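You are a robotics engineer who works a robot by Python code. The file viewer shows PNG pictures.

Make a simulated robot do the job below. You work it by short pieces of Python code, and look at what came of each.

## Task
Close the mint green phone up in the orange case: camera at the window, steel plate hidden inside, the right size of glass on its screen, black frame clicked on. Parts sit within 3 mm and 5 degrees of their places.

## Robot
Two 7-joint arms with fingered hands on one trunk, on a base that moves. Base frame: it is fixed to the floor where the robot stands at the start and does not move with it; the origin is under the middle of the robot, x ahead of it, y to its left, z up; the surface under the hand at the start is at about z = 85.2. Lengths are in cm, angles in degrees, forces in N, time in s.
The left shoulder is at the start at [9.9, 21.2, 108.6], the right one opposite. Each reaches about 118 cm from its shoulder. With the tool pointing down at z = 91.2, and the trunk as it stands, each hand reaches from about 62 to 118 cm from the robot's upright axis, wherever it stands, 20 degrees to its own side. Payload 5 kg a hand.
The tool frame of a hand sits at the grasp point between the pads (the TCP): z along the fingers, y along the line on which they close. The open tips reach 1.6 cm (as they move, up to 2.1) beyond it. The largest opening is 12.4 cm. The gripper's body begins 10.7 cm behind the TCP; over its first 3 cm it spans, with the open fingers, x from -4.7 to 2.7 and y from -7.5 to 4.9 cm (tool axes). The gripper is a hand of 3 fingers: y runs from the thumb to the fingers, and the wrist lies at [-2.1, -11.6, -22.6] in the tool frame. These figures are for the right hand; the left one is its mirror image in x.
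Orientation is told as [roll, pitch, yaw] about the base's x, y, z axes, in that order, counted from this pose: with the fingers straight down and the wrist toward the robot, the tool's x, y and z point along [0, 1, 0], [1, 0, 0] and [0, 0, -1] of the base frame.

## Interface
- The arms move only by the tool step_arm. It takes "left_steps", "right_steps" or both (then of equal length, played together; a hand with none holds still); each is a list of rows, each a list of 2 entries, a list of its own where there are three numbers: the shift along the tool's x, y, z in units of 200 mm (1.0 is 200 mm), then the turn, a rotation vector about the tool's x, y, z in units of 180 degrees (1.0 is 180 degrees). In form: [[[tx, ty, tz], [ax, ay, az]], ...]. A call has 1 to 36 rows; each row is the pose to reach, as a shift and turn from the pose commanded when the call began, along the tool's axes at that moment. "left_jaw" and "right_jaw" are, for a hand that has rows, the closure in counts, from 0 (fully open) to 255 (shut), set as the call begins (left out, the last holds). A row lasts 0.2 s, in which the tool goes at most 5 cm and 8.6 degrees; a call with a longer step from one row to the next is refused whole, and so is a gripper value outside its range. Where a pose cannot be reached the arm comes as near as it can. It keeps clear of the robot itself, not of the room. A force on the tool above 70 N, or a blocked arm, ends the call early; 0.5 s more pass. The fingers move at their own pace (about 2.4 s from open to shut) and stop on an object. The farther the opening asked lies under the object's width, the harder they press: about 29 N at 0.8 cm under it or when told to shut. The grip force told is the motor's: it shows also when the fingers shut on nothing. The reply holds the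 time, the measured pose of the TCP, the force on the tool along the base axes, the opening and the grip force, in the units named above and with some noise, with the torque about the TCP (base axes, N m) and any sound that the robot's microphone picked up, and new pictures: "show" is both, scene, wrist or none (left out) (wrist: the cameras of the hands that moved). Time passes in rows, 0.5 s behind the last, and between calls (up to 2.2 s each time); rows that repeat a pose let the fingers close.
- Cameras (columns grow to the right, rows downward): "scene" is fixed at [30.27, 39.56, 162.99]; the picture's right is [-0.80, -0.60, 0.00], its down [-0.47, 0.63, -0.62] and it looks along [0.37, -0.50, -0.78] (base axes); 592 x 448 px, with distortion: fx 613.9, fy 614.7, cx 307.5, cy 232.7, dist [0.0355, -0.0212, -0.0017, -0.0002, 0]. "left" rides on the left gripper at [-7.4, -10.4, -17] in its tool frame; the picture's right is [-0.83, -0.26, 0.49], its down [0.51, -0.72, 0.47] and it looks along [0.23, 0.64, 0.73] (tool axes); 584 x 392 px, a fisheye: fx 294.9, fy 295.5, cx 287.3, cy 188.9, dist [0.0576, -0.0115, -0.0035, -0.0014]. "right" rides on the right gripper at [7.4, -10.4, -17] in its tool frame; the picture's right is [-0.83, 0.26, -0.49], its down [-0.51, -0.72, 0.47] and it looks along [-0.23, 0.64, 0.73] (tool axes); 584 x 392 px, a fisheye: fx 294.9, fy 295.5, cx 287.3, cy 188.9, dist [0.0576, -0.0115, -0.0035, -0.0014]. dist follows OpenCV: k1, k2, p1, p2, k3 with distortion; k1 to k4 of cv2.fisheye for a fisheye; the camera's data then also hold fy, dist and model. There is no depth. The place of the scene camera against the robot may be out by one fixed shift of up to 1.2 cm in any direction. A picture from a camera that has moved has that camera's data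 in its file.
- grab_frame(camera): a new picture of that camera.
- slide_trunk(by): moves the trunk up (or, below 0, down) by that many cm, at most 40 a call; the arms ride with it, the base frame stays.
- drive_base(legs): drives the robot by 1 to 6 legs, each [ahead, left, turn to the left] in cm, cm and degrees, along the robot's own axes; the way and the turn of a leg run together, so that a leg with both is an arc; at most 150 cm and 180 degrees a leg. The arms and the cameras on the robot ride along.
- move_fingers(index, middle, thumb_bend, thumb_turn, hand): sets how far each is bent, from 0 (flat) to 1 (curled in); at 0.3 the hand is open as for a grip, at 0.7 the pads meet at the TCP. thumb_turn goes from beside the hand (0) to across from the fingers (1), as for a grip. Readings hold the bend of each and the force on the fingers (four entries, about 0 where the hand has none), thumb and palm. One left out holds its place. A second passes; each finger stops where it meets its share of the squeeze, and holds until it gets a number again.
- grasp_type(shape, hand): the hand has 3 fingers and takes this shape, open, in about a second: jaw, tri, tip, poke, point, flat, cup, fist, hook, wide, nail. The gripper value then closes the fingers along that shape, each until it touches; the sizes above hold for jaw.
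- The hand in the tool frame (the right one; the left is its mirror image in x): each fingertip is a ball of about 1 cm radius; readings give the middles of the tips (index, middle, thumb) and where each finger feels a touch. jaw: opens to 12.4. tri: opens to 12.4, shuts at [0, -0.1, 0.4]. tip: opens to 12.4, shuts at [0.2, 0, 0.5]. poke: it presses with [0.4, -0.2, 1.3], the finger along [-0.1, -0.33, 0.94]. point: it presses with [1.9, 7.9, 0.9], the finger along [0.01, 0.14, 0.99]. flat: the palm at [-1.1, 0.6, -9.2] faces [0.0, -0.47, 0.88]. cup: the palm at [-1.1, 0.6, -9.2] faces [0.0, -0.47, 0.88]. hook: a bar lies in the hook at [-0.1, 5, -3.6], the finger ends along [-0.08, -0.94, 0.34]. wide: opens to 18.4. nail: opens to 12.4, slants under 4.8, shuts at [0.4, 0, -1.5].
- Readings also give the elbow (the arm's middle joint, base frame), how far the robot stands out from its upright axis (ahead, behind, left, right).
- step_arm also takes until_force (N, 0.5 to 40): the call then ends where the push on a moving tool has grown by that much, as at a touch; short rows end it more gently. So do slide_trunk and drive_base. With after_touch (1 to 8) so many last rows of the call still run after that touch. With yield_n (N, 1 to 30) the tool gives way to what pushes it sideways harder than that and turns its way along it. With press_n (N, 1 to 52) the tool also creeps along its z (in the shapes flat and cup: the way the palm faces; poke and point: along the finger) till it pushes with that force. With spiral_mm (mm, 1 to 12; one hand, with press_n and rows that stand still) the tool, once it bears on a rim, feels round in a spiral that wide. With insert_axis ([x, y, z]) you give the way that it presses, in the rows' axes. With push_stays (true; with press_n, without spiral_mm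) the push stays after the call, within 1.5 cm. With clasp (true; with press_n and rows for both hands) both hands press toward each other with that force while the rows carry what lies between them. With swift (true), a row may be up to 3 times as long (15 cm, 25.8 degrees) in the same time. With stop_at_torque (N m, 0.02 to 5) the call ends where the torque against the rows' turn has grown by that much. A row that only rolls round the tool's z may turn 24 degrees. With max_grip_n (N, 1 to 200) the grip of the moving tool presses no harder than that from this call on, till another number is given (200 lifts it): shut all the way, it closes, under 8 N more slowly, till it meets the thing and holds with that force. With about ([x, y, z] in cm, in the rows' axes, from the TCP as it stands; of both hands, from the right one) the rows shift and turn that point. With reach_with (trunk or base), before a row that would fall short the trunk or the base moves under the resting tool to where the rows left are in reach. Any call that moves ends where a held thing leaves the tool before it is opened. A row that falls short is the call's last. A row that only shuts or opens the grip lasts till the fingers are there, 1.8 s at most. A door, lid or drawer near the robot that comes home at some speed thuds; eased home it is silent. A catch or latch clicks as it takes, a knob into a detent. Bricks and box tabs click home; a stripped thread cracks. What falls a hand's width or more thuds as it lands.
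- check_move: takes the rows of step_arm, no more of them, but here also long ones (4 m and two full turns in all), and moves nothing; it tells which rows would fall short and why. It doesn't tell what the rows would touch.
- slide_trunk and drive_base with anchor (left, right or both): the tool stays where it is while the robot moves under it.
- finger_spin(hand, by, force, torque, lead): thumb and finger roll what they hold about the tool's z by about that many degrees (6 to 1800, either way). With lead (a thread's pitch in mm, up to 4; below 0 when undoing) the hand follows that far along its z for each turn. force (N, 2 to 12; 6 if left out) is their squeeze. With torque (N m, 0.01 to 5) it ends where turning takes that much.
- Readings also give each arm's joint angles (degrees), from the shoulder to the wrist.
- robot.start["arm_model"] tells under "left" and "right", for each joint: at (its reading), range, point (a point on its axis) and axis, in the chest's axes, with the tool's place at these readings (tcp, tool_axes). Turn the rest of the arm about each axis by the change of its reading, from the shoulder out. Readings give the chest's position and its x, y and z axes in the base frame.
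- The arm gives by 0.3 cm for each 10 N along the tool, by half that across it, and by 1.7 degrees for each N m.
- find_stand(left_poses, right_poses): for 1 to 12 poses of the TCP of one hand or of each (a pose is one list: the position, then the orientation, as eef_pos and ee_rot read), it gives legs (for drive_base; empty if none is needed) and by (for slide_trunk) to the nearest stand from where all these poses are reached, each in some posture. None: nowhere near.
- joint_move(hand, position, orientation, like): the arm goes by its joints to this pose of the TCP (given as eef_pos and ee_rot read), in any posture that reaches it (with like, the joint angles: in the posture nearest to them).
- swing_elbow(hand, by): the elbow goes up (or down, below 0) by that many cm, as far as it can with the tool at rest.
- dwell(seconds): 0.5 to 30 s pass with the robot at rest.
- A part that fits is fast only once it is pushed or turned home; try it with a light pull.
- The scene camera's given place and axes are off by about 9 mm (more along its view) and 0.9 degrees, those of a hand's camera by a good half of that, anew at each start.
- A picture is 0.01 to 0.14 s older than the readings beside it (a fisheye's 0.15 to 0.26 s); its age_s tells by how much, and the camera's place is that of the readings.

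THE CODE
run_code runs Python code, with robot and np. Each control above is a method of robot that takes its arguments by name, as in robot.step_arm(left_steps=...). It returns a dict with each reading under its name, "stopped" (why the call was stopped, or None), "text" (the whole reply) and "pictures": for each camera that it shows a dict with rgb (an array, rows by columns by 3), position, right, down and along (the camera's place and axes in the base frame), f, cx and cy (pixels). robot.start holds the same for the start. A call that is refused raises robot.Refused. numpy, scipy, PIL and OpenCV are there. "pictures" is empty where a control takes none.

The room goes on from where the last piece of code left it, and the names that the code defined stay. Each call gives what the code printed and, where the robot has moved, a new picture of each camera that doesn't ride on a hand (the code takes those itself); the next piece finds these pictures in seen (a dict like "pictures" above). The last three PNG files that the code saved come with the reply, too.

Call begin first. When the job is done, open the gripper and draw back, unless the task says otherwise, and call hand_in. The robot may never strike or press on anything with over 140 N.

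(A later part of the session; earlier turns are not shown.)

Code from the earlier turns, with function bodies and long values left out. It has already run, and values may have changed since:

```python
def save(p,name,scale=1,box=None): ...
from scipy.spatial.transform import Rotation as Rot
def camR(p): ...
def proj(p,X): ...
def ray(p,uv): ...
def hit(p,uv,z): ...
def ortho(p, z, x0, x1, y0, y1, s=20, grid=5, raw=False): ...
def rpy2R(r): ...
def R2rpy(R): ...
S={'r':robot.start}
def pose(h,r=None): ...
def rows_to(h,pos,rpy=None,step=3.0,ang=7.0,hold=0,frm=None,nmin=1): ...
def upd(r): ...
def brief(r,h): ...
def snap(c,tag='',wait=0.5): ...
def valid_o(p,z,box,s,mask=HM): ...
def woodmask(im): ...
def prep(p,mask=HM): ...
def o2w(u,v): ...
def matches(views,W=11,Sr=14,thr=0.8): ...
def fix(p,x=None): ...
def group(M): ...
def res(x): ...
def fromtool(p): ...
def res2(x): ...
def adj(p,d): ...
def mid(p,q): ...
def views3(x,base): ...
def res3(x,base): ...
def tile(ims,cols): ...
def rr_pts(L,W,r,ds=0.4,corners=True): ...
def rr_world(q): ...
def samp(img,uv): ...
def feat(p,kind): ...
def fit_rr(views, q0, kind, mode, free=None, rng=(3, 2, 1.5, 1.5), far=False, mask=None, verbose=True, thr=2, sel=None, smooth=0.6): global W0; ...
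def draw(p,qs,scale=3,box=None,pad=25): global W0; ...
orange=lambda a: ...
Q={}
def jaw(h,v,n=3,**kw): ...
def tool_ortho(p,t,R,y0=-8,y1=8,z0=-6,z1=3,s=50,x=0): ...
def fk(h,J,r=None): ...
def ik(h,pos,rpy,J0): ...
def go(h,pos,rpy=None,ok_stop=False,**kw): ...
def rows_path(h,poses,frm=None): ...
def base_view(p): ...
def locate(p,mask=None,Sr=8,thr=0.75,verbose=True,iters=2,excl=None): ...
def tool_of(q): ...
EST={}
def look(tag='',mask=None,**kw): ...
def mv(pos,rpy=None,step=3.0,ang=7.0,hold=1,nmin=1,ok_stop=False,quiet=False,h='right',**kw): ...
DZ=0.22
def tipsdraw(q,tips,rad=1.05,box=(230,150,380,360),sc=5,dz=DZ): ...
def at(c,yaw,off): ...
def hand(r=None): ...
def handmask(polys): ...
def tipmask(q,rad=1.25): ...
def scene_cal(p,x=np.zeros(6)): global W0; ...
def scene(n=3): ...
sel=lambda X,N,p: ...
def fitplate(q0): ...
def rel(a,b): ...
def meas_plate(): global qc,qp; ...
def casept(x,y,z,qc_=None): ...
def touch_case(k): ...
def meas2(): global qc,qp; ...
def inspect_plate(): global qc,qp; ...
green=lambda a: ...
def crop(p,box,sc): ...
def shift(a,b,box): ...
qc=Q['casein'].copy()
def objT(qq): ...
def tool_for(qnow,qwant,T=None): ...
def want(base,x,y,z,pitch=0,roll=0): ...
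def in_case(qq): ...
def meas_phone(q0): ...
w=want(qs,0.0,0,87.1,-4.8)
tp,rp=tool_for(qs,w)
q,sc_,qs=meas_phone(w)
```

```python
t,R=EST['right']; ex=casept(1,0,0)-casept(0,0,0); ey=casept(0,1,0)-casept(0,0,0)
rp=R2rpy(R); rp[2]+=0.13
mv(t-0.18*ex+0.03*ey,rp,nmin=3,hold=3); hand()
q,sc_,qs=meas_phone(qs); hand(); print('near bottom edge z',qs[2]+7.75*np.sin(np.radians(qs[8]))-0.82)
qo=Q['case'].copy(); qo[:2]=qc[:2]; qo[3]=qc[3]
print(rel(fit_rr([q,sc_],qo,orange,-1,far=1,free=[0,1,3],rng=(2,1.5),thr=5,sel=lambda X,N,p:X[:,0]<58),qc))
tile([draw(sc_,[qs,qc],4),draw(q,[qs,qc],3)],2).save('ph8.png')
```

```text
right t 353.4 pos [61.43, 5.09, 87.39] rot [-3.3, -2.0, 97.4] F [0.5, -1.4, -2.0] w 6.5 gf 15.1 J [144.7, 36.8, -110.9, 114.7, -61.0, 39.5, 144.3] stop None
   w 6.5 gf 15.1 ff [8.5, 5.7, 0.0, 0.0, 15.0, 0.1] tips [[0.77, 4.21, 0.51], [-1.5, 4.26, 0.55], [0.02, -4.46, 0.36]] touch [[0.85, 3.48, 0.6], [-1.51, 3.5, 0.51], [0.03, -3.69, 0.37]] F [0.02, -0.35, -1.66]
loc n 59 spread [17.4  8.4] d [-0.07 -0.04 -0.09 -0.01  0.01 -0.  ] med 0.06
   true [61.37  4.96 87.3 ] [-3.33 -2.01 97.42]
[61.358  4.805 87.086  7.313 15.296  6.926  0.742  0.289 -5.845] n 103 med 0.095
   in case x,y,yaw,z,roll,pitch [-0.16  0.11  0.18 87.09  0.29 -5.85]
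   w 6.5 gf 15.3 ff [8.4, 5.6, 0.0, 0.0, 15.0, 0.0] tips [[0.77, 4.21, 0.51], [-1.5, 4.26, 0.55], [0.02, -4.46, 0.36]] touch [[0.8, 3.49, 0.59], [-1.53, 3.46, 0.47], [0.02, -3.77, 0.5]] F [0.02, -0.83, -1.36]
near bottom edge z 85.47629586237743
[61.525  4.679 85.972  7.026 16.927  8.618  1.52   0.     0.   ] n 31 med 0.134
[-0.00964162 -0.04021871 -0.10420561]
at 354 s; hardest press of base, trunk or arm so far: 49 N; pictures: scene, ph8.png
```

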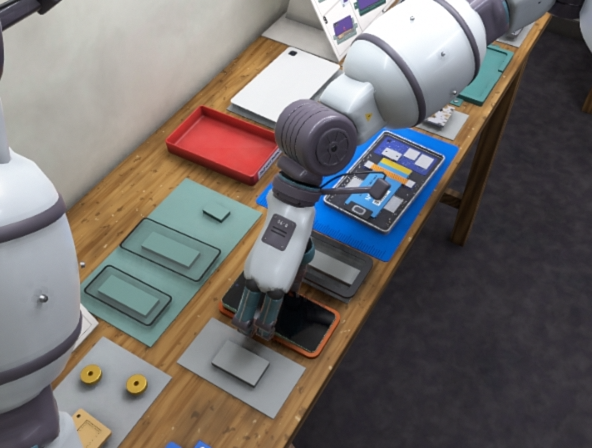

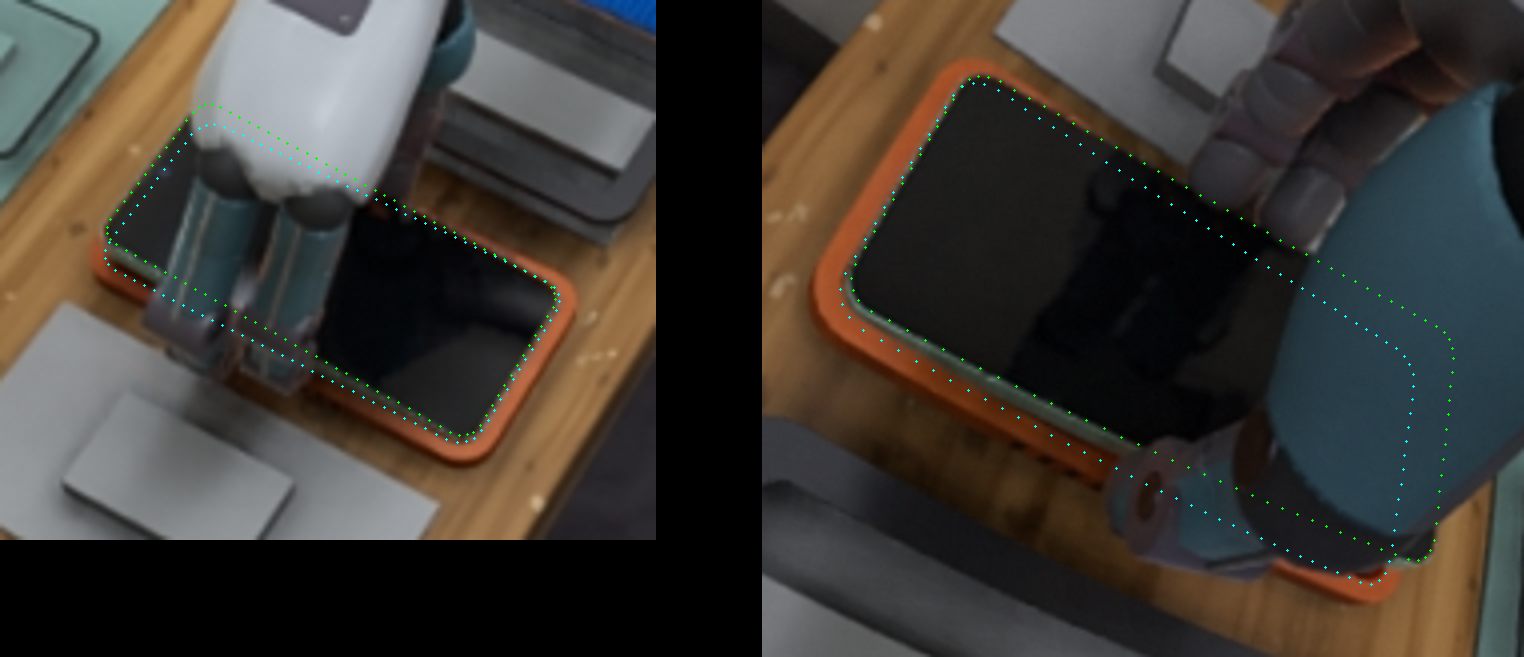

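```python
for k in range(4):
    e=rel(qs,qc); far_=e[1]+7.5*np.radians(e[2]); print('err',e.round(2),'far',round(far_,3))
    if abs(far_)<0.05 and abs(e[1])<0.06 and e[0]<-0.09: break
    t,R=EST['right']; rp=R2rpy(R); rp[2]-=0.6*e[2]
    mv(t+0.7*(-0.16-e[0])*ex-0.7*e[1]*ey,rp,nmin=2,hold=3,quiet=True)
    q,sc_,qs=meas_phone(qs); hand()
tile([draw(sc_,[qs,qc],4),draw(q,[qs,qc],3)],2).save('ph9.png')
```

```text
err [-0.16  0.11  0.18] far 0.13
loc n 62 spread [17.   8.8] d [-0.   -0.01 -0.07  0.05 -0.05 -0.04] med 0.08
   true [61.35  4.94 87.33] [-3.37 -2.06 97.39]
[61.332  4.791 87.131  7.16  15.296  6.926  0.742  0.439 -6.519] n 105 med 0.101
   in case x,y,yaw,z,roll,pitch [-0.19  0.1   0.03 87.13  0.44 -6.52]
   w 6.49 gf 14.8 ff [8.6, 5.0, 0.0, 0.0, 14.5, 0.1] tips [[0.77, 4.21, 0.51], [-1.58, 4.2, 0.5], [0.07, -4.48, 0.36]] touch [[0.78, 3.46, 0.54], [-1.63, 3.49, 0.5], [0.1, -3.68, 0.39]] F [0.21, -0.21, -1.91]
err [-0.19  0.1   0.03] far 0.099
loc n 60 spread [16.   8.8] d [ 0.03 -0.03 -0.02  0.02 -0.04  0.02] med 0.07
   true [61.42  4.87 87.28] [-3.36 -2.07 97.38]
[61.384  4.725 87.068  6.778 15.296  6.926  0.742  0.31  -5.792] n 103 med 0.097
   in case x,y,yaw,z,roll,pitch [-0.14  0.02 -0.35 87.07  0.31 -5.79]
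   w 6.45 gf 14.9 ff [8.8, 5.3, 0.0, 0.0, 14.2, 0.0] tips [[0.93, 4.16, 0.47], [-1.58, 4.2, 0.5], [0.07, -4.48, 0.36]] touch [[0.85, 3.52, 0.7], [-1.61, 3.56, 0.55], [0.17, -3.66, 0.45]] F [0.34, 0.03, -1.41]
err [-0.14  0.02 -0.35] far -0.022
at 357 s; hardest press of base, trunk or arm so far: 49 N; pictures: scene, ph9.png
```

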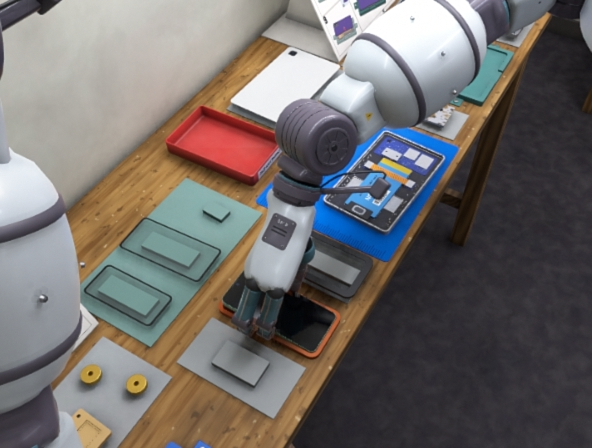

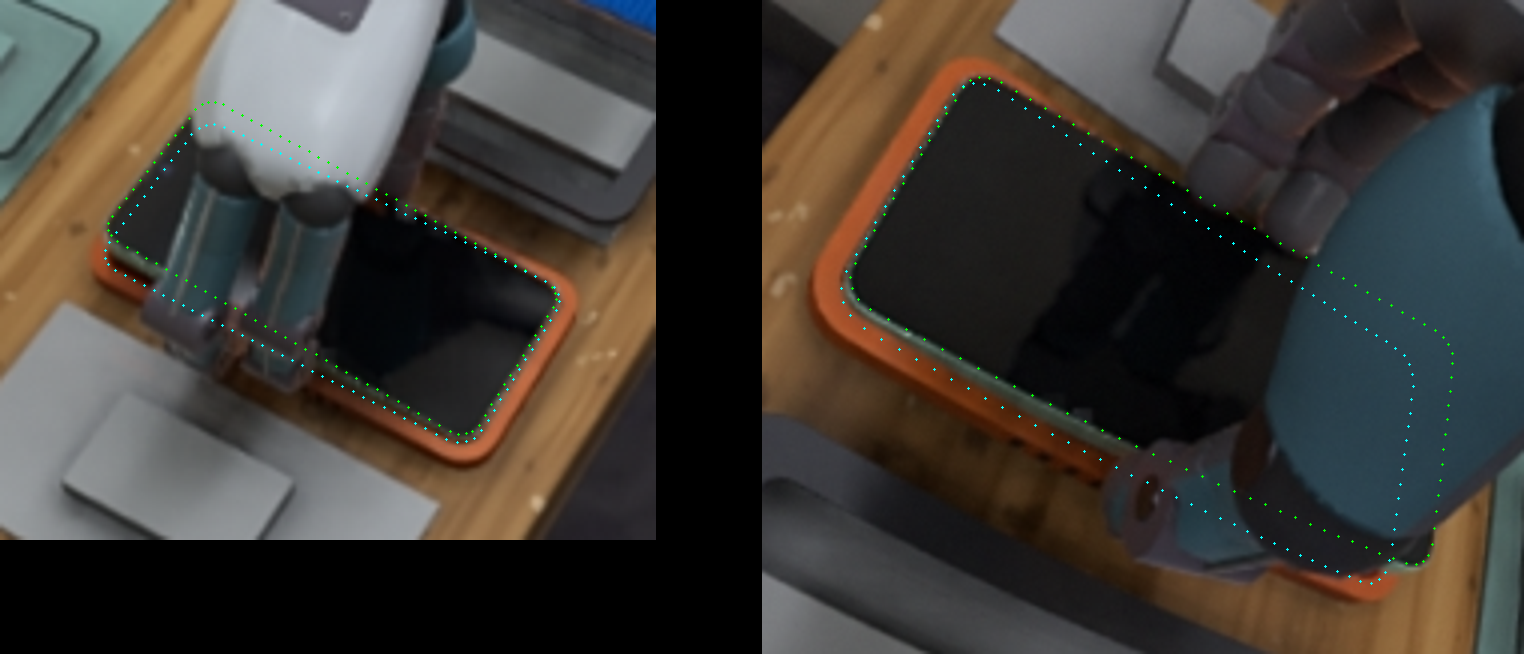

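```python
r=jaw('right',95,5); hand()
t,R=EST['right']; mv(t+[0,0,2.5],None,step=0.8); hand()
mv([64,-2,92],[0,0,98],quiet=True); jaw('right',0,4)
def survey(poses=(([64,-2,91],98),([63,12,92],110),([68,8,91],135))):
    PV=[]
    for pos,y in poses:
        mv([pos[0],pos[1],max(pos[2],EST['right'][0][2])],[0,0,y],quiet=True); mv(pos,[0,0,y],quiet=True); PV.append(look())
    return PV
PV=survey(); sc_=scene()
qs=fit_rr(PV+[sc_],[*casept(0,0,86.27),7.1,15.296,6.926,0.742],'gray',1,free=[0,1,2,3,7,8],rng=(3,2,1.5),thr=4)
qo=fit_rr(PV+[sc_],qo,orange,-1,far=1,free=[0,1,3],rng=(3,2,1.5),thr=5); print(rel(qs,qo))
tile([draw(sc_,[qs],4),draw(PV[0],[qs],4)],2).save('ph10.png')
```

```text
w 7.6 gf 0.2 ff [0.1, 0.0, 0.0, 0.0, 0.0, 0.0] tips [[0.81, 4.81, 0.5], [-1.51, 4.76, 0.51], [0.04, -4.93, 0.35]] touch None F [-0.07, -0.04, -0.33]
right t 360.3 pos [61.39, 4.93, 89.9] rot [-3.3, -2.0, 97.5] F [0.2, -0.4, 0.6] w 7.6 gf 0.0 J [146.1, 37.4, -109.5, 114.7, -59.4, 41.5, 144.4] stop None
   w 7.6 gf 0.0 ff [0.0, 0.0, 0.0, 0.0, 0.1, 0.0] tips [[0.81, 4.81, 0.5], [-1.51, 4.76, 0.51], [0.04, -4.93, 0.35]] touch None F [0.2, -0.4, 0.6]
loc n 111 spread [17.3 10.8] d [ 0.02 -0.06 -0.13  0.01  0.    0.03] med 0.07
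   true [63.98 -2.1  91.05] [-0.31  0.17 98.4 ]
loc n 61 spread [14.9  1.2] d [ 0.   -0.02 -0.03 -0.01  0.01  0.03] med 0.05
   true [62.91 12.06 91.97] [ -0.02   0.12 109.8 ]
loc n 16 spread [9.3 9.3] d [ 0.   -0.03 -0.03 -0.03 -0.01  0.02] med 0.06
   true [68.05  7.78 91.05] [ -0.1   -0.09 134.99]
[61.413  4.803 86.316  7.226 15.296  6.926  0.742  0.076 -0.139] n 320 med 0.113
[61.454  4.8   85.972  7.288 16.927  8.618  1.52   0.     0.   ] n 214 med 0.301
[-0.04020357  0.00842771 -0.06264396]
at 370 s; hardest press of base, trunk or arm so far: 49 N; pictures: scene, ph10.png
```

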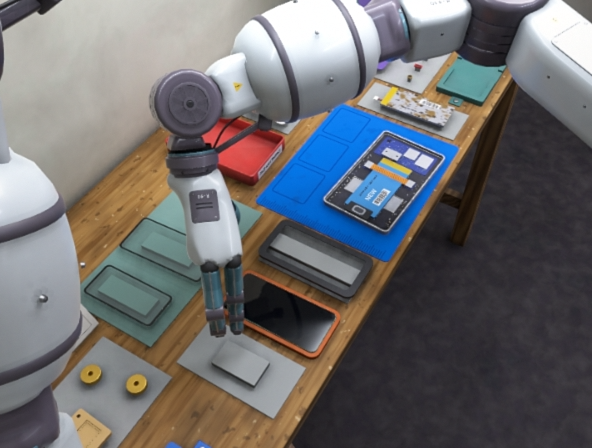

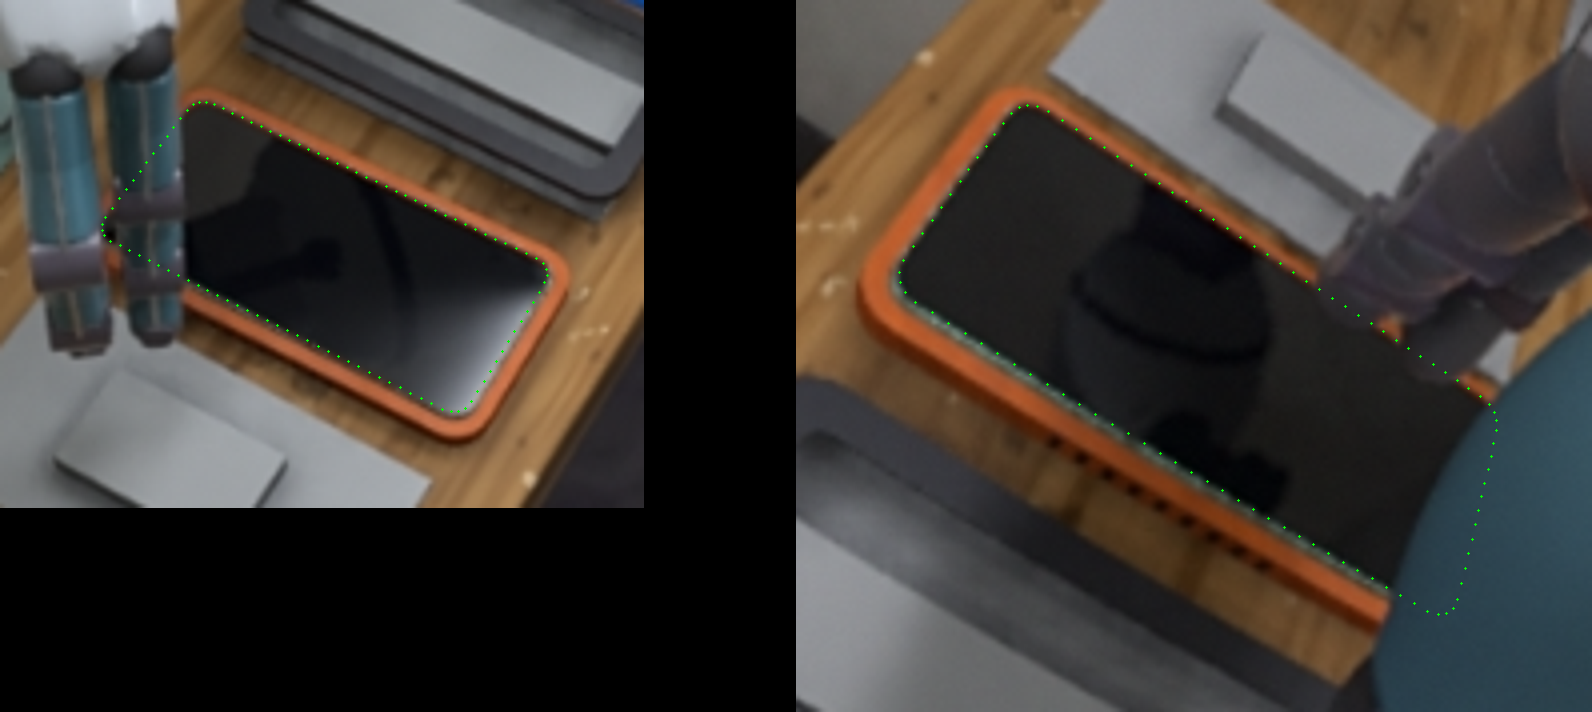

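```python
Q['phone_in']=qs.copy(); qc[:2]=qo[:2]; qc[3]=qo[3]
mv([75,6,93],[0,0,99],quiet=True); jaw('right',92,5,max_grip_n=6); hand()
Rg=rpy2R([0,0,99.09])@Rot.from_euler('x',-0.8,degrees=True).as_matrix()
cg=np.array([81.962,6.10,86.42]); tp=cg-Rg@np.array([-0.1,-0.05,0.45])
for t_ in S['r']['right_fingertips']: print((tp+Rg@np.array(t_)).round(2))
mv(tp+[0,0,4],R2rpy(Rg)); q=look()
mv(tp+[0,0,1.6],R2rpy(Rg),step=0.8); q=look(); q['mask']=tipmask(q)
g=fit_rr([q],Q['glass'],'gray','ridge',free=[0,1,3],rng=(2,1.5))
mv(tp+[0,0,0.4],R2rpy(Rg),step=0.3,until_force=2.5); q=look()
r=mv(tp-[0,0,0.4],R2rpy(Rg),step=0.06,hold=0,until_force=2.5,ok_stop=True); q=look(); hand()
def tipsw():
    t,R=EST['right']; tc=S['r'].get('right_touch') or [None]*3
    for k in range(3): print('  ',k,(t+R@np.array(S['r']['right_fingertips'][k])).round(2),None if tc[k] is None else (t+R@np.array(tc[k])).round(2))
tipsw(); save(q,'g0.png',2)
```

```text
w 8.07 gf 0.1 ff [0.0, 0.1, 0.0, 0.1, 0.1, 0.0] tips [[0.76, 4.83, 0.46], [-1.57, 4.9, 0.45], [0.0, -5.01, 0.42]] touch None F [-0.01, -0.1, -0.08]
[80.34 10.78 86.48]
[82.63 11.22 86.49]
[82.65  1.19 86.38]
right t 376.1 pos [82.01, 6.32, 90.93] rot [-0.1, -0.8, 99.1] F [0.0, -0.4, 0.4] w 8.07 gf 0.1 J [134.9, 22.3, -101.2, 73.2, -47.8, 62.5, 121.2] stop None
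loc n 137 spread [15.7  8.9] d [-0.08 -0.01 -0.03 -0.03  0.06  0.11] med 0.07
   true [81.93  6.31 90.81] [ 0.01 -0.77 99.19]
right t 377.7 pos [81.86, 6.17, 88.59] rot [-0.1, -0.8, 99.1] F [0.2, -0.1, 0.0] w 8.07 gf 0.1 J [133.6, 22.7, -101.7, 73.8, -48.6, 61.2, 120.7] stop None
loc n 138 spread [15.8  8.9] d [-0.04 -0.08  0.02 -0.08  0.08  0.08] med 0.07
   true [81.82  6.03 88.6 ] [ 0.   -0.77 99.17]
[81.924  6.09  86.42   9.061 14.723  6.629  0.704  0.     0.   ] n 53 med 0.169
right t 379.6 pos [82.07, 6.34, 87.29] rot [-0.1, -0.8, 99.1] F [-0.3, -0.2, -0.1] w 8.07 gf 0.2 J [132.7, 22.5, -101.9, 73.8, -49.0, 60.4, 120.3] stop None
loc n 125 spread [16.2  9.4] d [-0.18 -0.09 -0.08 -0.07  0.09  0.06] med 0.08
   true [81.79  6.21 87.26] [ 0.02 -0.76 99.18]
right t 382.3 pos [81.95, 6.12, 86.86] rot [0.0, -0.7, 99.0] F [-0.1, 0.5, 0.7] w 7.71 gf 0.1 J [132.5, 22.5, -101.9, 73.7, -49.1, 60.4, 120.1] stop stopped in row 8 (right hand): the force on the tool changed by as much as was asked; the commanded pose now lies on the row's line, as far along as the tool got
loc n 122 spread [16.   9.5] d [-0.04 -0.04  0.01 -0.09  0.02  0.12] med 0.09
   true [81.86  6.13 86.97] [ 0.01 -0.75 99.17]
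   w 7.72 gf 0.1 ff [0.0, 0.1, 0.0, 0.2, 0.0, 0.0] tips [[0.76, 4.83, 0.46], [-1.57, 4.9, 0.45], [0.05, -4.99, 0.33]] touch None F [0.13, 0.37, -0.13]
   0 [80.33 10.78 86.57] None
   1 [82.62 11.22 86.58] None
   2 [82.6   1.2  86.57] None
at 383 s; hardest press of base, trunk or arm so far: 49 N; pictures: scene, g0.png
```

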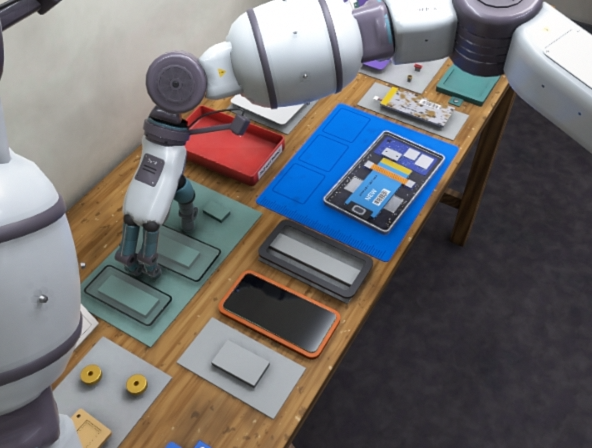

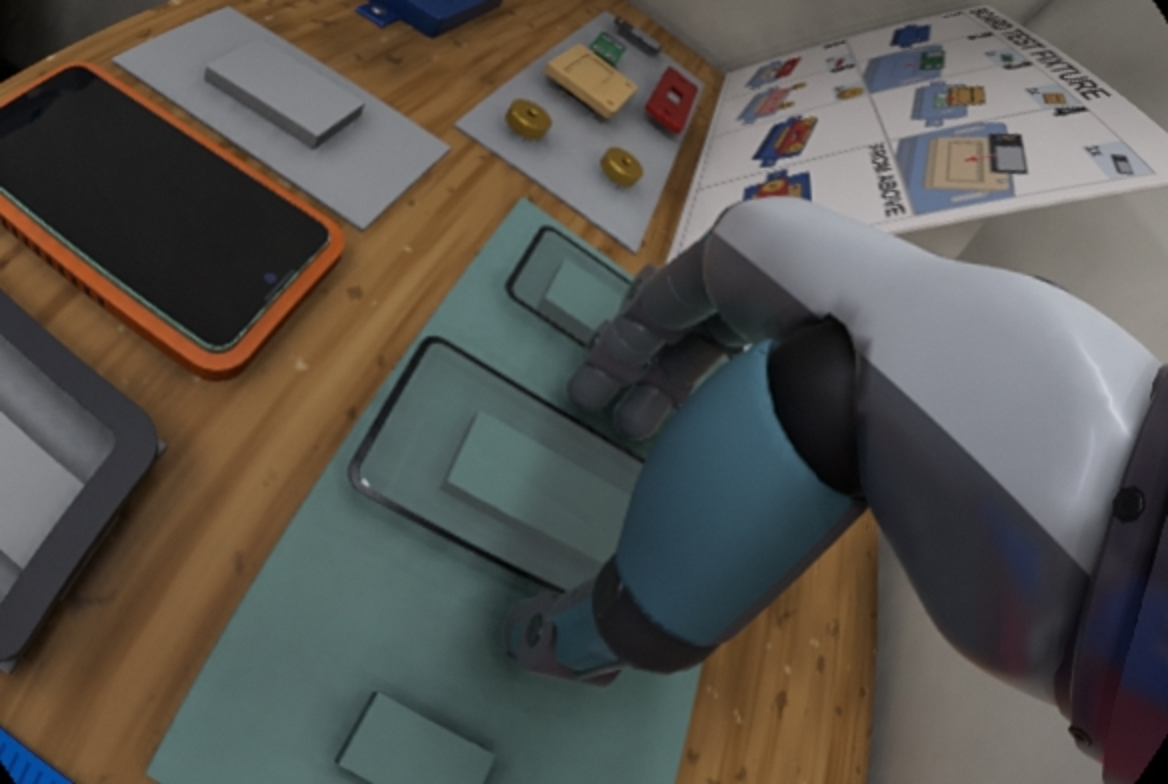

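```python
t,R=EST['right']; mv(t+[0.03,0,-0.12],None,nmin=2,hold=3); q=look(); hand(); tipsw()
```

```text
right t 384.0 pos [81.93, 6.15, 86.87] rot [0.0, -0.5, 99.1] F [-0.3, 0.9, 2.0] w 8.02 gf 0.0 J [132.5, 22.4, -102.0, 73.6, -49.1, 60.4, 120.2] stop None
loc n 123 spread [16.2  9.4] d [-0.05 -0.03  0.06 -0.03  0.03  0.07] med 0.07
   true [81.85  6.14 86.95] [ 0.02 -0.55 99.19]
   w 7.98 gf 0.1 ff [0.0, 0.1, 0.0, 0.0, 2.3, 0.1] tips [[0.76, 4.83, 0.46], [-1.57, 4.9, 0.45], [-0.01, -4.93, 0.45]] touch [None, None, [0.48, -5.66, 1.63]] F [-0.1, 1.26, 2.55]
   0 [80.32 10.79 86.54] None
   1 [82.61 11.23 86.55] None
   2 [82.64  1.28 86.46] [82.27  0.49 85.27]
at 385 s; hardest press of base, trunk or arm so far: 49 N; pictures: scene
```

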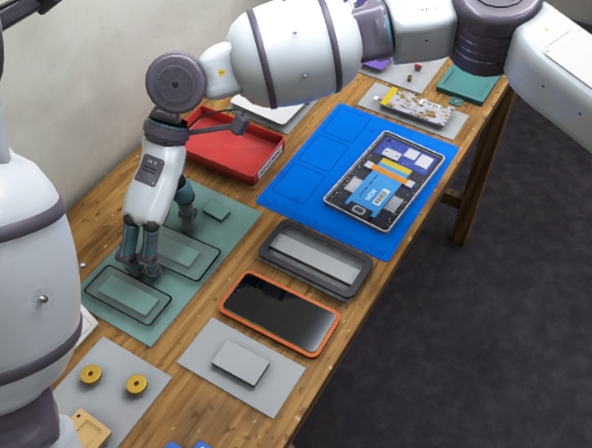

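```python
t,R=EST['right']; mv(t+[0.0,-0.03,-0.04],[0,0.5,99.1],nmin=3,hold=3); q=look(); hand(); tipsw()
r=jaw('right',255,12,max_grip_n=6); hand(); q=look(); hand(); tipsw(); q['mask']=tipmask(q)
g=fit_rr([q],Q['glass'],'gray','ridge',free=[0,1,3],rng=(3,2,1.5))
draw(q,[g],4).save('g1.png')
```

```text
right t 386.1 pos [82.0, 6.15, 86.86] rot [0.0, 0.1, 98.6] F [0.4, -0.8, 1.3] w 7.78 gf 0.0 J [132.9, 22.2, -102.4, 73.8, -49.7, 60.2, 121.1] stop None
loc n 111 spread [15.8  9.7] d [-0.09 -0.03  0.07 -0.01 -0.03  0.06] med 0.08
   true [81.93  6.12 86.93] [-0.08  0.1  98.68]
   w 7.79 gf 0.0 ff [0.0, 2.3, 0.1, 0.0, 0.1, 0.0] tips [[0.76, 4.83, 0.46], [-1.57, 4.9, 0.45], [-0.04, -5.12, 0.31]] touch [None, [-0.95, 4.75, 1.6], None] F [0.48, -0.1, 2.6]
   0 [80.45 10.78 86.46] None
   1 [82.74 11.2  86.47] [82.16 10.96 85.32]
   2 [82.74  1.07 86.63] None
   w 6.43 gf 5.4 ff [3.5, 2.3, 0.0, 0.0, 5.2, 0.0] tips [[0.82, 4.22, 0.5], [-1.6, 4.15, 0.49], [0.04, -4.34, 0.38]] touch [[0.92, 3.51, 0.8], [-1.37, 3.62, 0.93], [-0.01, -3.54, 0.67]] F [-0.11, 0.14, 2.92]
loc n 117 spread [16.1  9.6] d [-0.06 -0.04  0.05  0.    0.06  0.11] med 0.09
   true [81.91  6.14 86.98] [-0.07  0.31 98.68]
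   w 6.43 gf 5.8 ff [3.5, 2.3, 0.0, 0.0, 5.3, 0.0] tips [[0.82, 4.22, 0.5], [-1.6, 4.15, 0.49], [0.04, -4.34, 0.38]] touch [[0.96, 3.56, 0.82], [-1.44, 3.52, 0.92], [-0.01, -3.43, 0.61]] F [-0.03, -0.02, 2.75]
   0 [80.46 10.18 86.46] [80.43  9.51 86.14]
   1 [82.87 10.48 86.47] [82.8   9.83 86.05]
   2 [82.53  1.84 86.63] [82.44  2.75 86.39]
[81.884  6.086 86.42   7.971 14.723  6.629  0.704  0.     0.   ] n 46 med 0.151
at 391 s; hardest press of base, trunk or arm so far: 49 N; pictures: scene, g1.png
```

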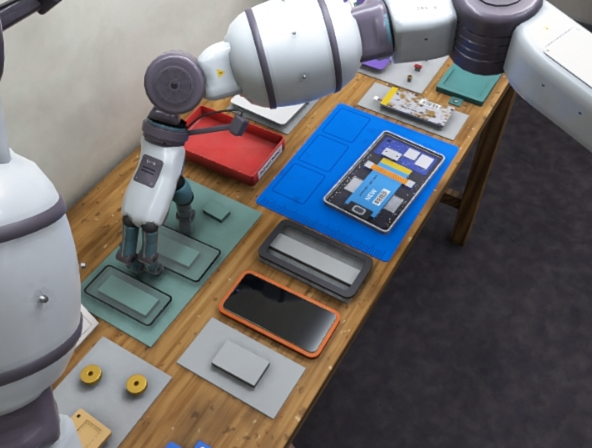

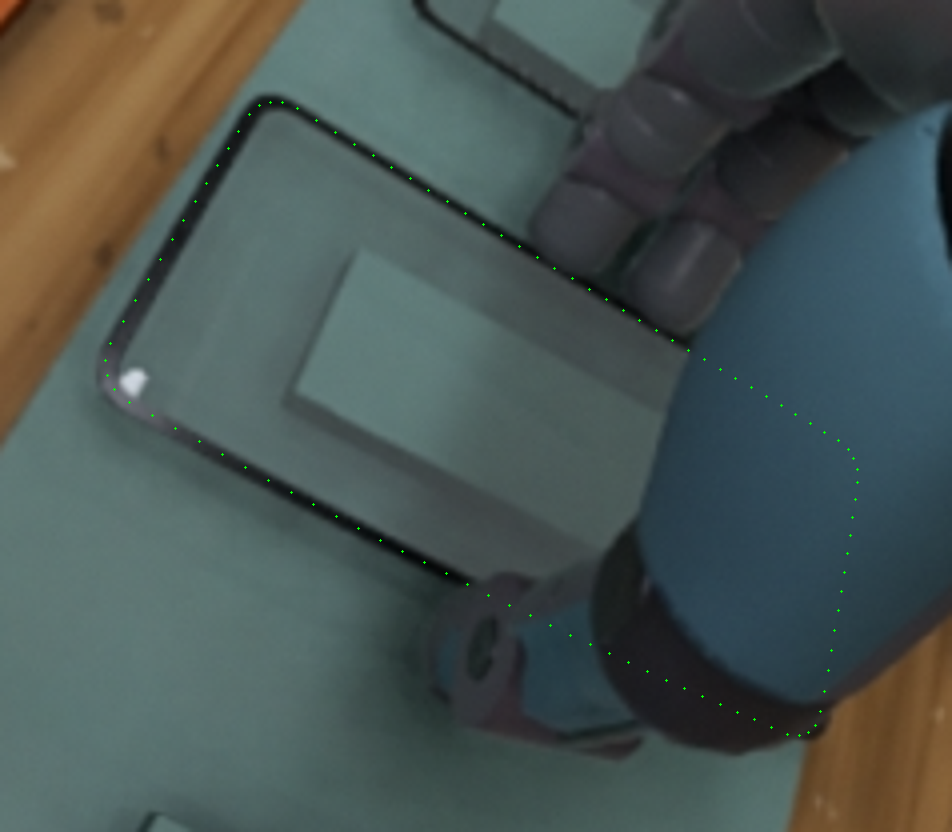

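```python
t,R=EST['right']; mv(t+[0,0,0.6],None,step=0.15,hold=3); hand(); qa=look()
upd(robot.dwell(seconds=4)); hand(); qb=look(); qb['mask']=tipmask(qb); sc_=scene()
print(shift(qa,qb,(168,215,200,255)),shift(qa,qb,(200,160,240,190)))
g=fit_rr([qb,sc_],g+[0,0,0.5,0,0,0,0,0,0],'gray','ridge',free=[0,1,2,3,7,8],rng=(3,2,1.5))
tile([draw(sc_,[g],5),draw(qb,[g],3)],2).save('g2.png')
```

```text
right t 392.3 pos [82.0, 6.09, 87.26] rot [-0.1, 0.3, 98.6] F [0.2, 0.7, 0.2] w 5.18 gf 5.7 J [133.3, 22.2, -102.4, 73.7, -49.6, 60.6, 121.3] stop None
   w 5.18 gf 5.7 ff [3.0, 2.3, 0.0, 0.1, 5.9, 0.0] tips [[0.85, 3.56, 0.5], [-1.57, 3.59, 0.55], [0.02, -3.68, 0.44]] touch [[0.81, 2.85, 0.43], [-1.63, 2.83, 0.42], [-0.62, -3.86, 1.53]] F [-0.03, 0.02, 0.35]
loc n 121 spread [16.   9.4] d [-0.05  0.03  0.07 -0.06  0.03  0.05] med 0.08
   true [81.94  6.06 87.4 ] [-0.03  0.32 98.69]
   w 1.97 gf 6.1 ff [3.2, 1.9, 0.0, 0.1, 12.3, 0.1] tips [[0.8, 2.8, 0.47], [-1.58, 2.57, 0.51], [-0.17, -1.57, 0.38]] touch [[0.88, 2.56, -0.59], [-1.62, 2.61, -0.51], [0.29, -1.81, 1.59]] F [0.24, -2.14, 5.39]
loc n 120 spread [15.8  9.5] d [-0.08 -0.09  0.08 -0.07  0.02  0.14] med 0.08
   true [81.98  5.93 87.84] [-0.13  0.93 98.69]
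Traceback (most recent call last):
  File "code66", line 4, in <module>
    print(shift(qa,qb,(168,215,200,255)),shift(qa,qb,(200,160,240,190)))
          ~~~~~^^^^^^^^^^^^^^^^^^^^^^^^^
  File "code53", line 9, in shift
    w=np.eye(2,3,dtype=np.float32); cv2.findTransformECC(g(a),g(b),w,cv2.MOTION_TRANSLATION); return w[:,2].round(2)
                                    ~~~~~~~~~~~~~~~~~~~~^^^^^^^^^^^^^^^^^^^^^^^^^^^^^^^^^^^^
cv2.error: OpenCV(4.12.0) /io/opencv/modules/video/src/ecc.cpp:589: error: (-7:Iterations do not converge) The algorithm stopped before its convergence. The correlation is going to be minimized. Images may be uncorrelated or non-overlapped in function 'findTransformECC'
at 398 s; hardest press of base, trunk or arm so far: 49 N; pictures: scene
```

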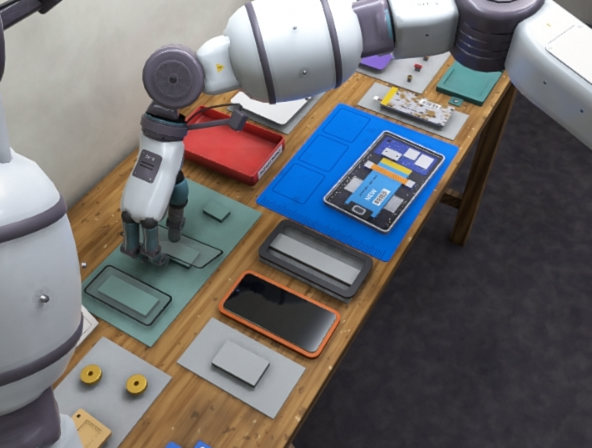

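```python
sc_=scene()
tile([crop(sc_,(100,190,250,300),5),crop(qa,(150,140,400,360),3),crop(qb,(150,140,400,360),3)],3).save('g2.png'); tipsw()
```

```text
0 [80.76  8.57 87.33] [80.67  8.41 88.33]
   1 [83.15  8.7  87.3 ] [83.16  8.72 88.27]
   2 [82.38  4.4  87.49] [81.93  4.06 86.21]
at 398 s; hardest press of base, trunk or arm so far: 49 N; pictures: none, as the robot has not moved
```

View /workdir/runs/start0/g2.png

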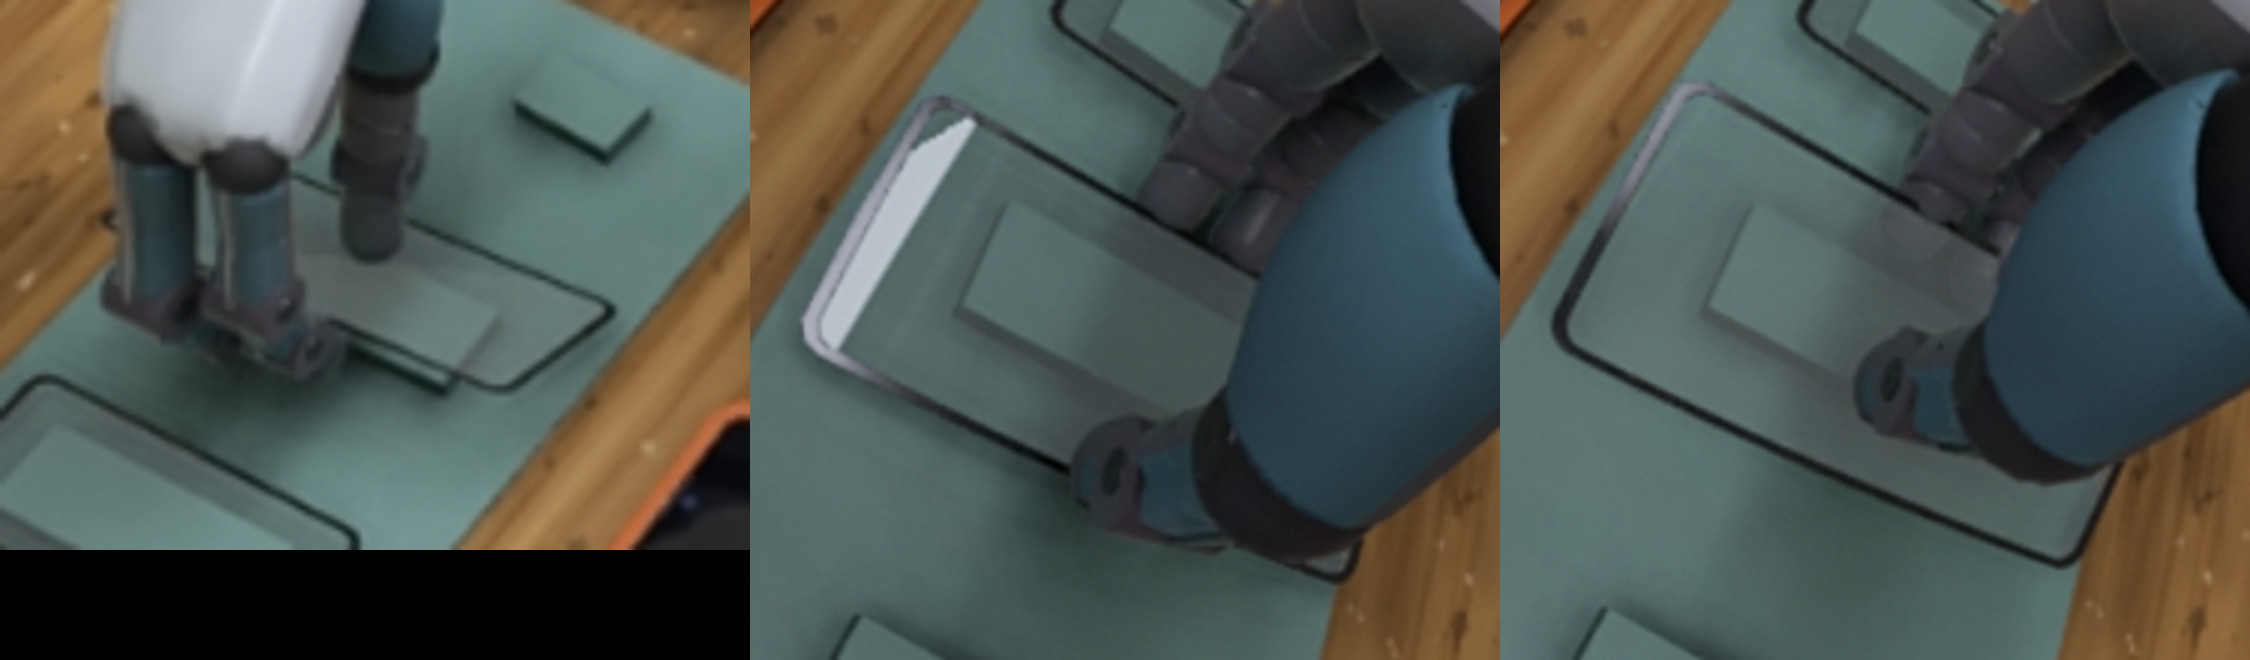

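```python
print(S['r']['right_bend'])
r=upd(robot.move_fingers(index=0.44,middle=0.44,hand='right')); upd(robot.dwell(seconds=0.7)); hand(); q=look(); tipsw(); sc_=scene()
tile([crop(sc_,(100,190,250,300),5),crop(q,(150,140,400,360),3)],2).save('g3.png')
```

```text
[0.58, 0.6, 0.68, 1.0]
   w 4.84 gf 3.4 ff [0.0, 0.1, 0.0, 0.0, 7.4, 0.1] tips [[0.94, 4.74, 0.45], [-1.62, 4.19, 0.62], [-0.14, -1.59, 0.49]] touch [None, None, [0.25, -1.98, 1.74]] F [0.13, -1.31, 7.14]
loc n 121 spread [15.8  9.5] d [-0.   -0.06  0.05  0.02  0.06  0.05] med 0.08
   true [81.94  6.02 87.82] [-0.14  0.55 98.68]
   0 [80.32 10.77 87.33] None
   1 [82.85 10.96 87.18] None
   2 [82.32  4.46 87.34] [81.99  3.99 86.18]
at 400 s; hardest press of base, trunk or arm so far: 49 N; pictures: scene, g3.png
```

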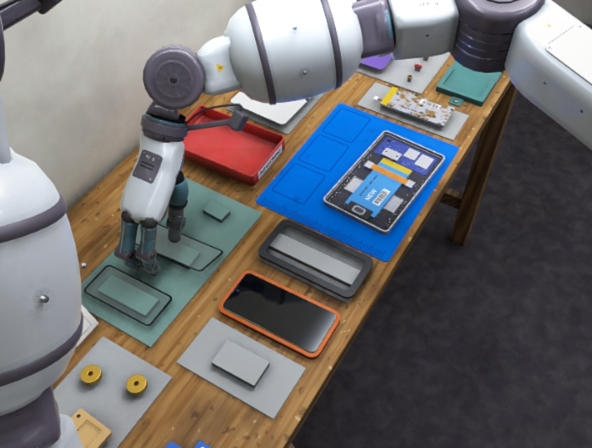

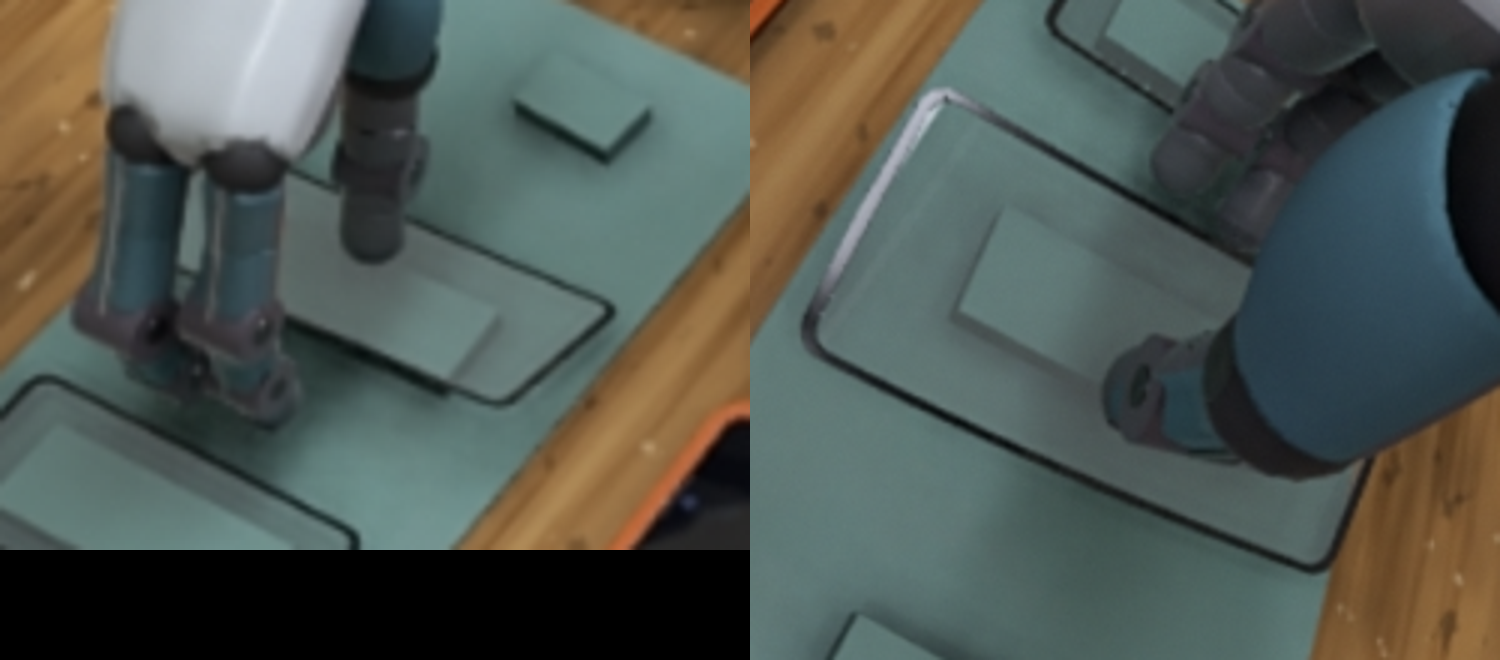

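```python
b=S['r']['right_bend']; print(b)
r=upd(robot.move_fingers(thumb_bend=float(b[2]-0.01),hand='right')); hand()
t,R=EST['right']; mv(t+[0,0,1.0],None,step=0.06,hold=1); hand()
t,R=EST['right']; mv(t+[0,0,2.5],None,step=0.8); q=look(); sc_=scene()
tile([crop(sc_,(100,190,250,300),5),crop(q,(150,140,400,360),3)],2).save('g4.png')
```

```text
[0.44, 0.46, 0.69, 1.0]
   w 5.33 gf 3.2 ff [0.0, 0.1, 0.1, 0.0, 6.9, 0.0] tips [[0.88, 4.95, 0.44], [-1.59, 4.94, 0.55], [-0.03, -1.78, 0.55]] touch [None, None, [0.3, -2.22, 1.79]] F [0.35, -0.85, 6.23]
right t 405.1 pos [82.11, 6.21, 88.26] rot [-0.1, 0.2, 98.5] F [-0.3, 0.4, -0.3] w 5.25 gf 0.0 J [133.8, 22.2, -102.1, 73.7, -49.4, 61.1, 121.6] stop None
   w 5.25 gf 0.0 ff [0.0, 0.1, 0.0, 0.1, 0.0, 0.0] tips [[0.88, 4.95, 0.44], [-1.6, 4.96, 0.59], [0.13, -1.7, 0.63]] touch None F [-0.3, 0.4, -0.3]
right t 406.3 pos [82.12, 6.3, 90.9] rot [-0.1, 0.2, 98.5] F [-0.3, -0.8, -0.9] w 5.25 gf 0.0 J [135.3, 22.2, -101.4, 73.4, -48.9, 62.6, 122.3] stop None
loc n 137 spread [15.7  8.9] d [-0.07 -0.1   0.   -0.07  0.01  0.16] med 0.06
   true [81.97  6.09 90.88] [-0.08  0.29 98.7 ]
at 407 s; hardest press of base, trunk or arm so far: 49 N; pictures: scene, g4.png
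```

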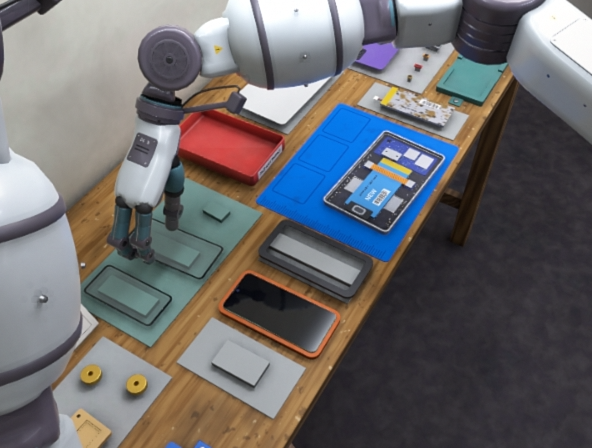

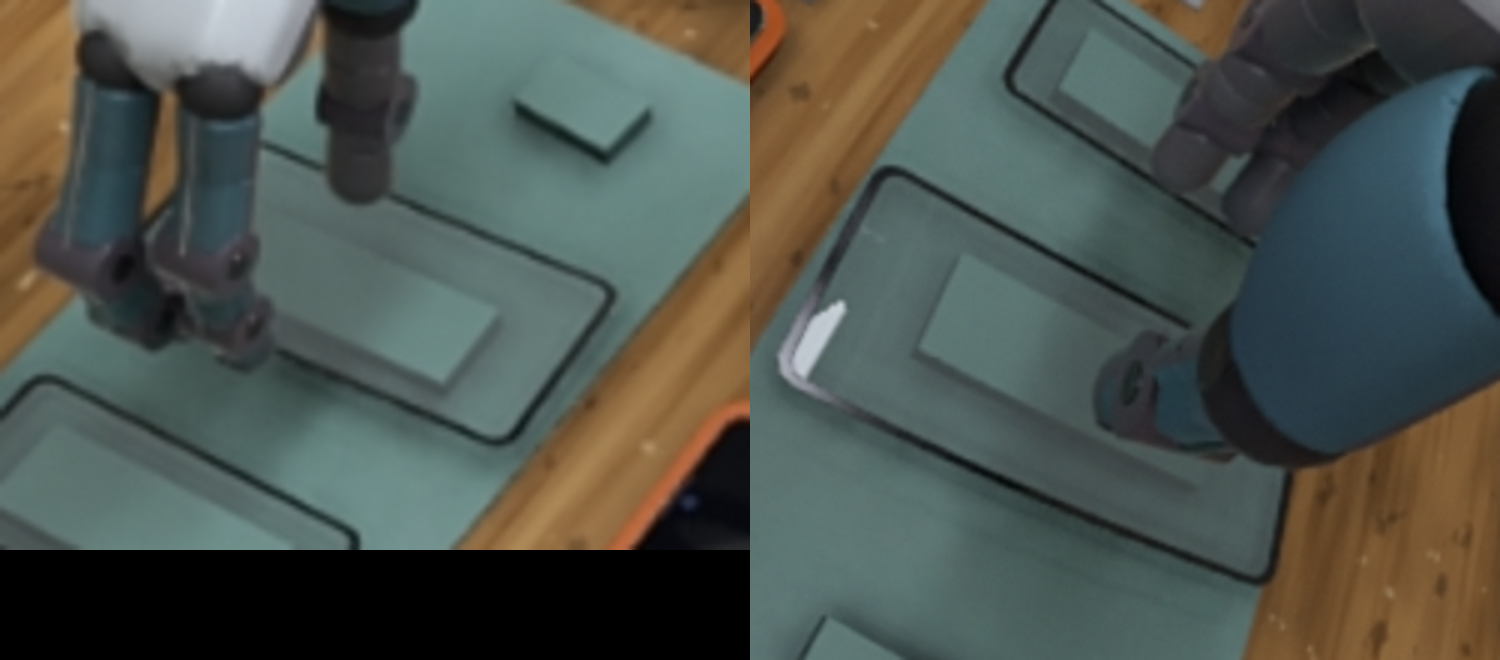

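```python
upd(robot.grasp_type(shape='jaw',hand='right')); jaw('right',20,4,max_grip_n=4)
mv([86,4,92],[0,0,99],quiet=True); qa=look(); sc_=scene()
g=fit_rr([qa,sc_],Q['glass'],'gray','ridge',free=[0,1,2,3,7,8],rng=(6,4,2,1.5)); Q['glass_b']=g.copy()
jaw('right',94,5); hand()
yg=90+g[3]; Rg=rpy2R([0,-0.3,yg]); cg=np.array([g[0],g[1],86.47]); tp=cg-Rg@np.array([-0.1,-0.05,0.45])
mv(tp+[0,0,2],R2rpy(Rg),quiet=True); q=look()
mv(tp+[0,0,0.35],R2rpy(Rg),step=0.4,until_force=2.5); q=look()
r=mv(tp-[0,0,0.4],R2rpy(Rg),step=0.06,hold=0,until_force=2.5,ok_stop=True); q=look(); hand()
t,R=EST['right']; mv([tp[0],tp[1],t[2]-0.22],None,nmin=3,hold=3); q=look(); hand(); tipsw()
tile([crop(sc_,(100,190,250,300),5),crop(q,(150,140,400,360),3)],2).save('g5.png')
```

```text
loc n 120 spread [12.6  9.2] d [-0.02 -0.02  0.03 -0.04  0.05  0.1 ] med 0.09
   true [85.92  3.97 91.85] [ 0.2  -0.12 99.22]
[81.931  5.657 86.431 10.372 14.723  6.629  0.704 -0.018 -0.088] n 177 med 0.094
   w 7.82 gf 0.1 ff [0.1, 0.0, 0.1, 0.0, 0.0, 0.0] tips [[0.81, 4.91, 0.5], [-1.62, 4.91, 0.54], [-0.02, -4.96, 0.25]] touch None F [-0.11, 0.15, 0.13]
loc n 137 spread [15.7  8.9] d [-0.13 -0.01  0.11 -0.09  0.02  0.05] med 0.07
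   true [81.83  5.72 89.09] [ -0.25  -0.38 100.14]
right t 415.1 pos [81.94, 5.77, 87.25] rot [0.3, -0.1, 100.7] F [-0.5, 0.5, -0.4] w 7.82 gf 0.0 J [132.2, 22.4, -101.1, 73.0, -49.5, 62.5, 119.2] stop None
loc n 120 spread [16.2  9.5] d [-0.08 -0.1  -0.03 -0.06  0.04  0.05] med 0.07
   true [81.84  5.68 87.23] [  0.27  -0.14 100.63]
right t 418.4 pos [81.92, 5.89, 86.93] rot [0.2, -0.3, 100.6] F [0.0, -0.9, 0.8] w 7.78 gf 0.0 J [132.0, 22.4, -101.0, 73.0, -49.6, 62.2, 119.1] stop stopped in row 11 (right hand): the force on the tool changed by as much as was asked; the commanded pose now lies on the row's line, as far along as the tool got
loc n 122 spread [16.2  9.5] d [-0.09 -0.08  0.08 -0.04 -0.    0.05] med 0.08
   true [81.82  5.72 86.96] [  0.22  -0.3  100.63]
   w 7.78 gf 0.0 ff [0.1, 1.1, 0.0, 0.0, 0.0, 0.1] tips [[0.81, 4.91, 0.5], [-1.62, 4.91, 0.54], [0.07, -5.0, 0.38]] touch [None, [-1.09, 4.82, 1.68], None] F [0.16, 0.07, 1.81]
right t 420.5 pos [81.94, 5.9, 86.9] rot [-0.2, -0.1, 100.5] F [-0.7, 1.6, 4.3] w 8.11 gf 0.1 J [132.0, 22.5, -101.1, 73.3, -49.9, 61.9, 119.1] stop None
loc n 116 spread [16.1  9.7] d [-0.12 -0.    0.09 -0.22 -0.07  0.1 ] med 0.09
   true [81.85  5.72 86.9 ] [ -0.25  -0.12 100.62]
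   w 7.8 gf 3.1 ff [1.5, 0.0, 0.0, 0.0, 2.5, 0.1] tips [[0.85, 4.77, 0.49], [-1.56, 4.87, 0.35], [0.0, -4.96, 0.33]] touch [[1.48, 5.2, 1.53], None, [0.49, -5.72, 1.51]] F [-0.42, 0.8, 4.22]
   0 [80.13 10.25 86.42] [79.44 10.56 85.38]
   1 [82.48 10.8  86.57] None
   2 [82.76  0.85 86.56] [82.43  0.01 85.38]
at 421 s; hardest press of base, trunk or arm so far: 49 N; pictures: scene, g5.png
```

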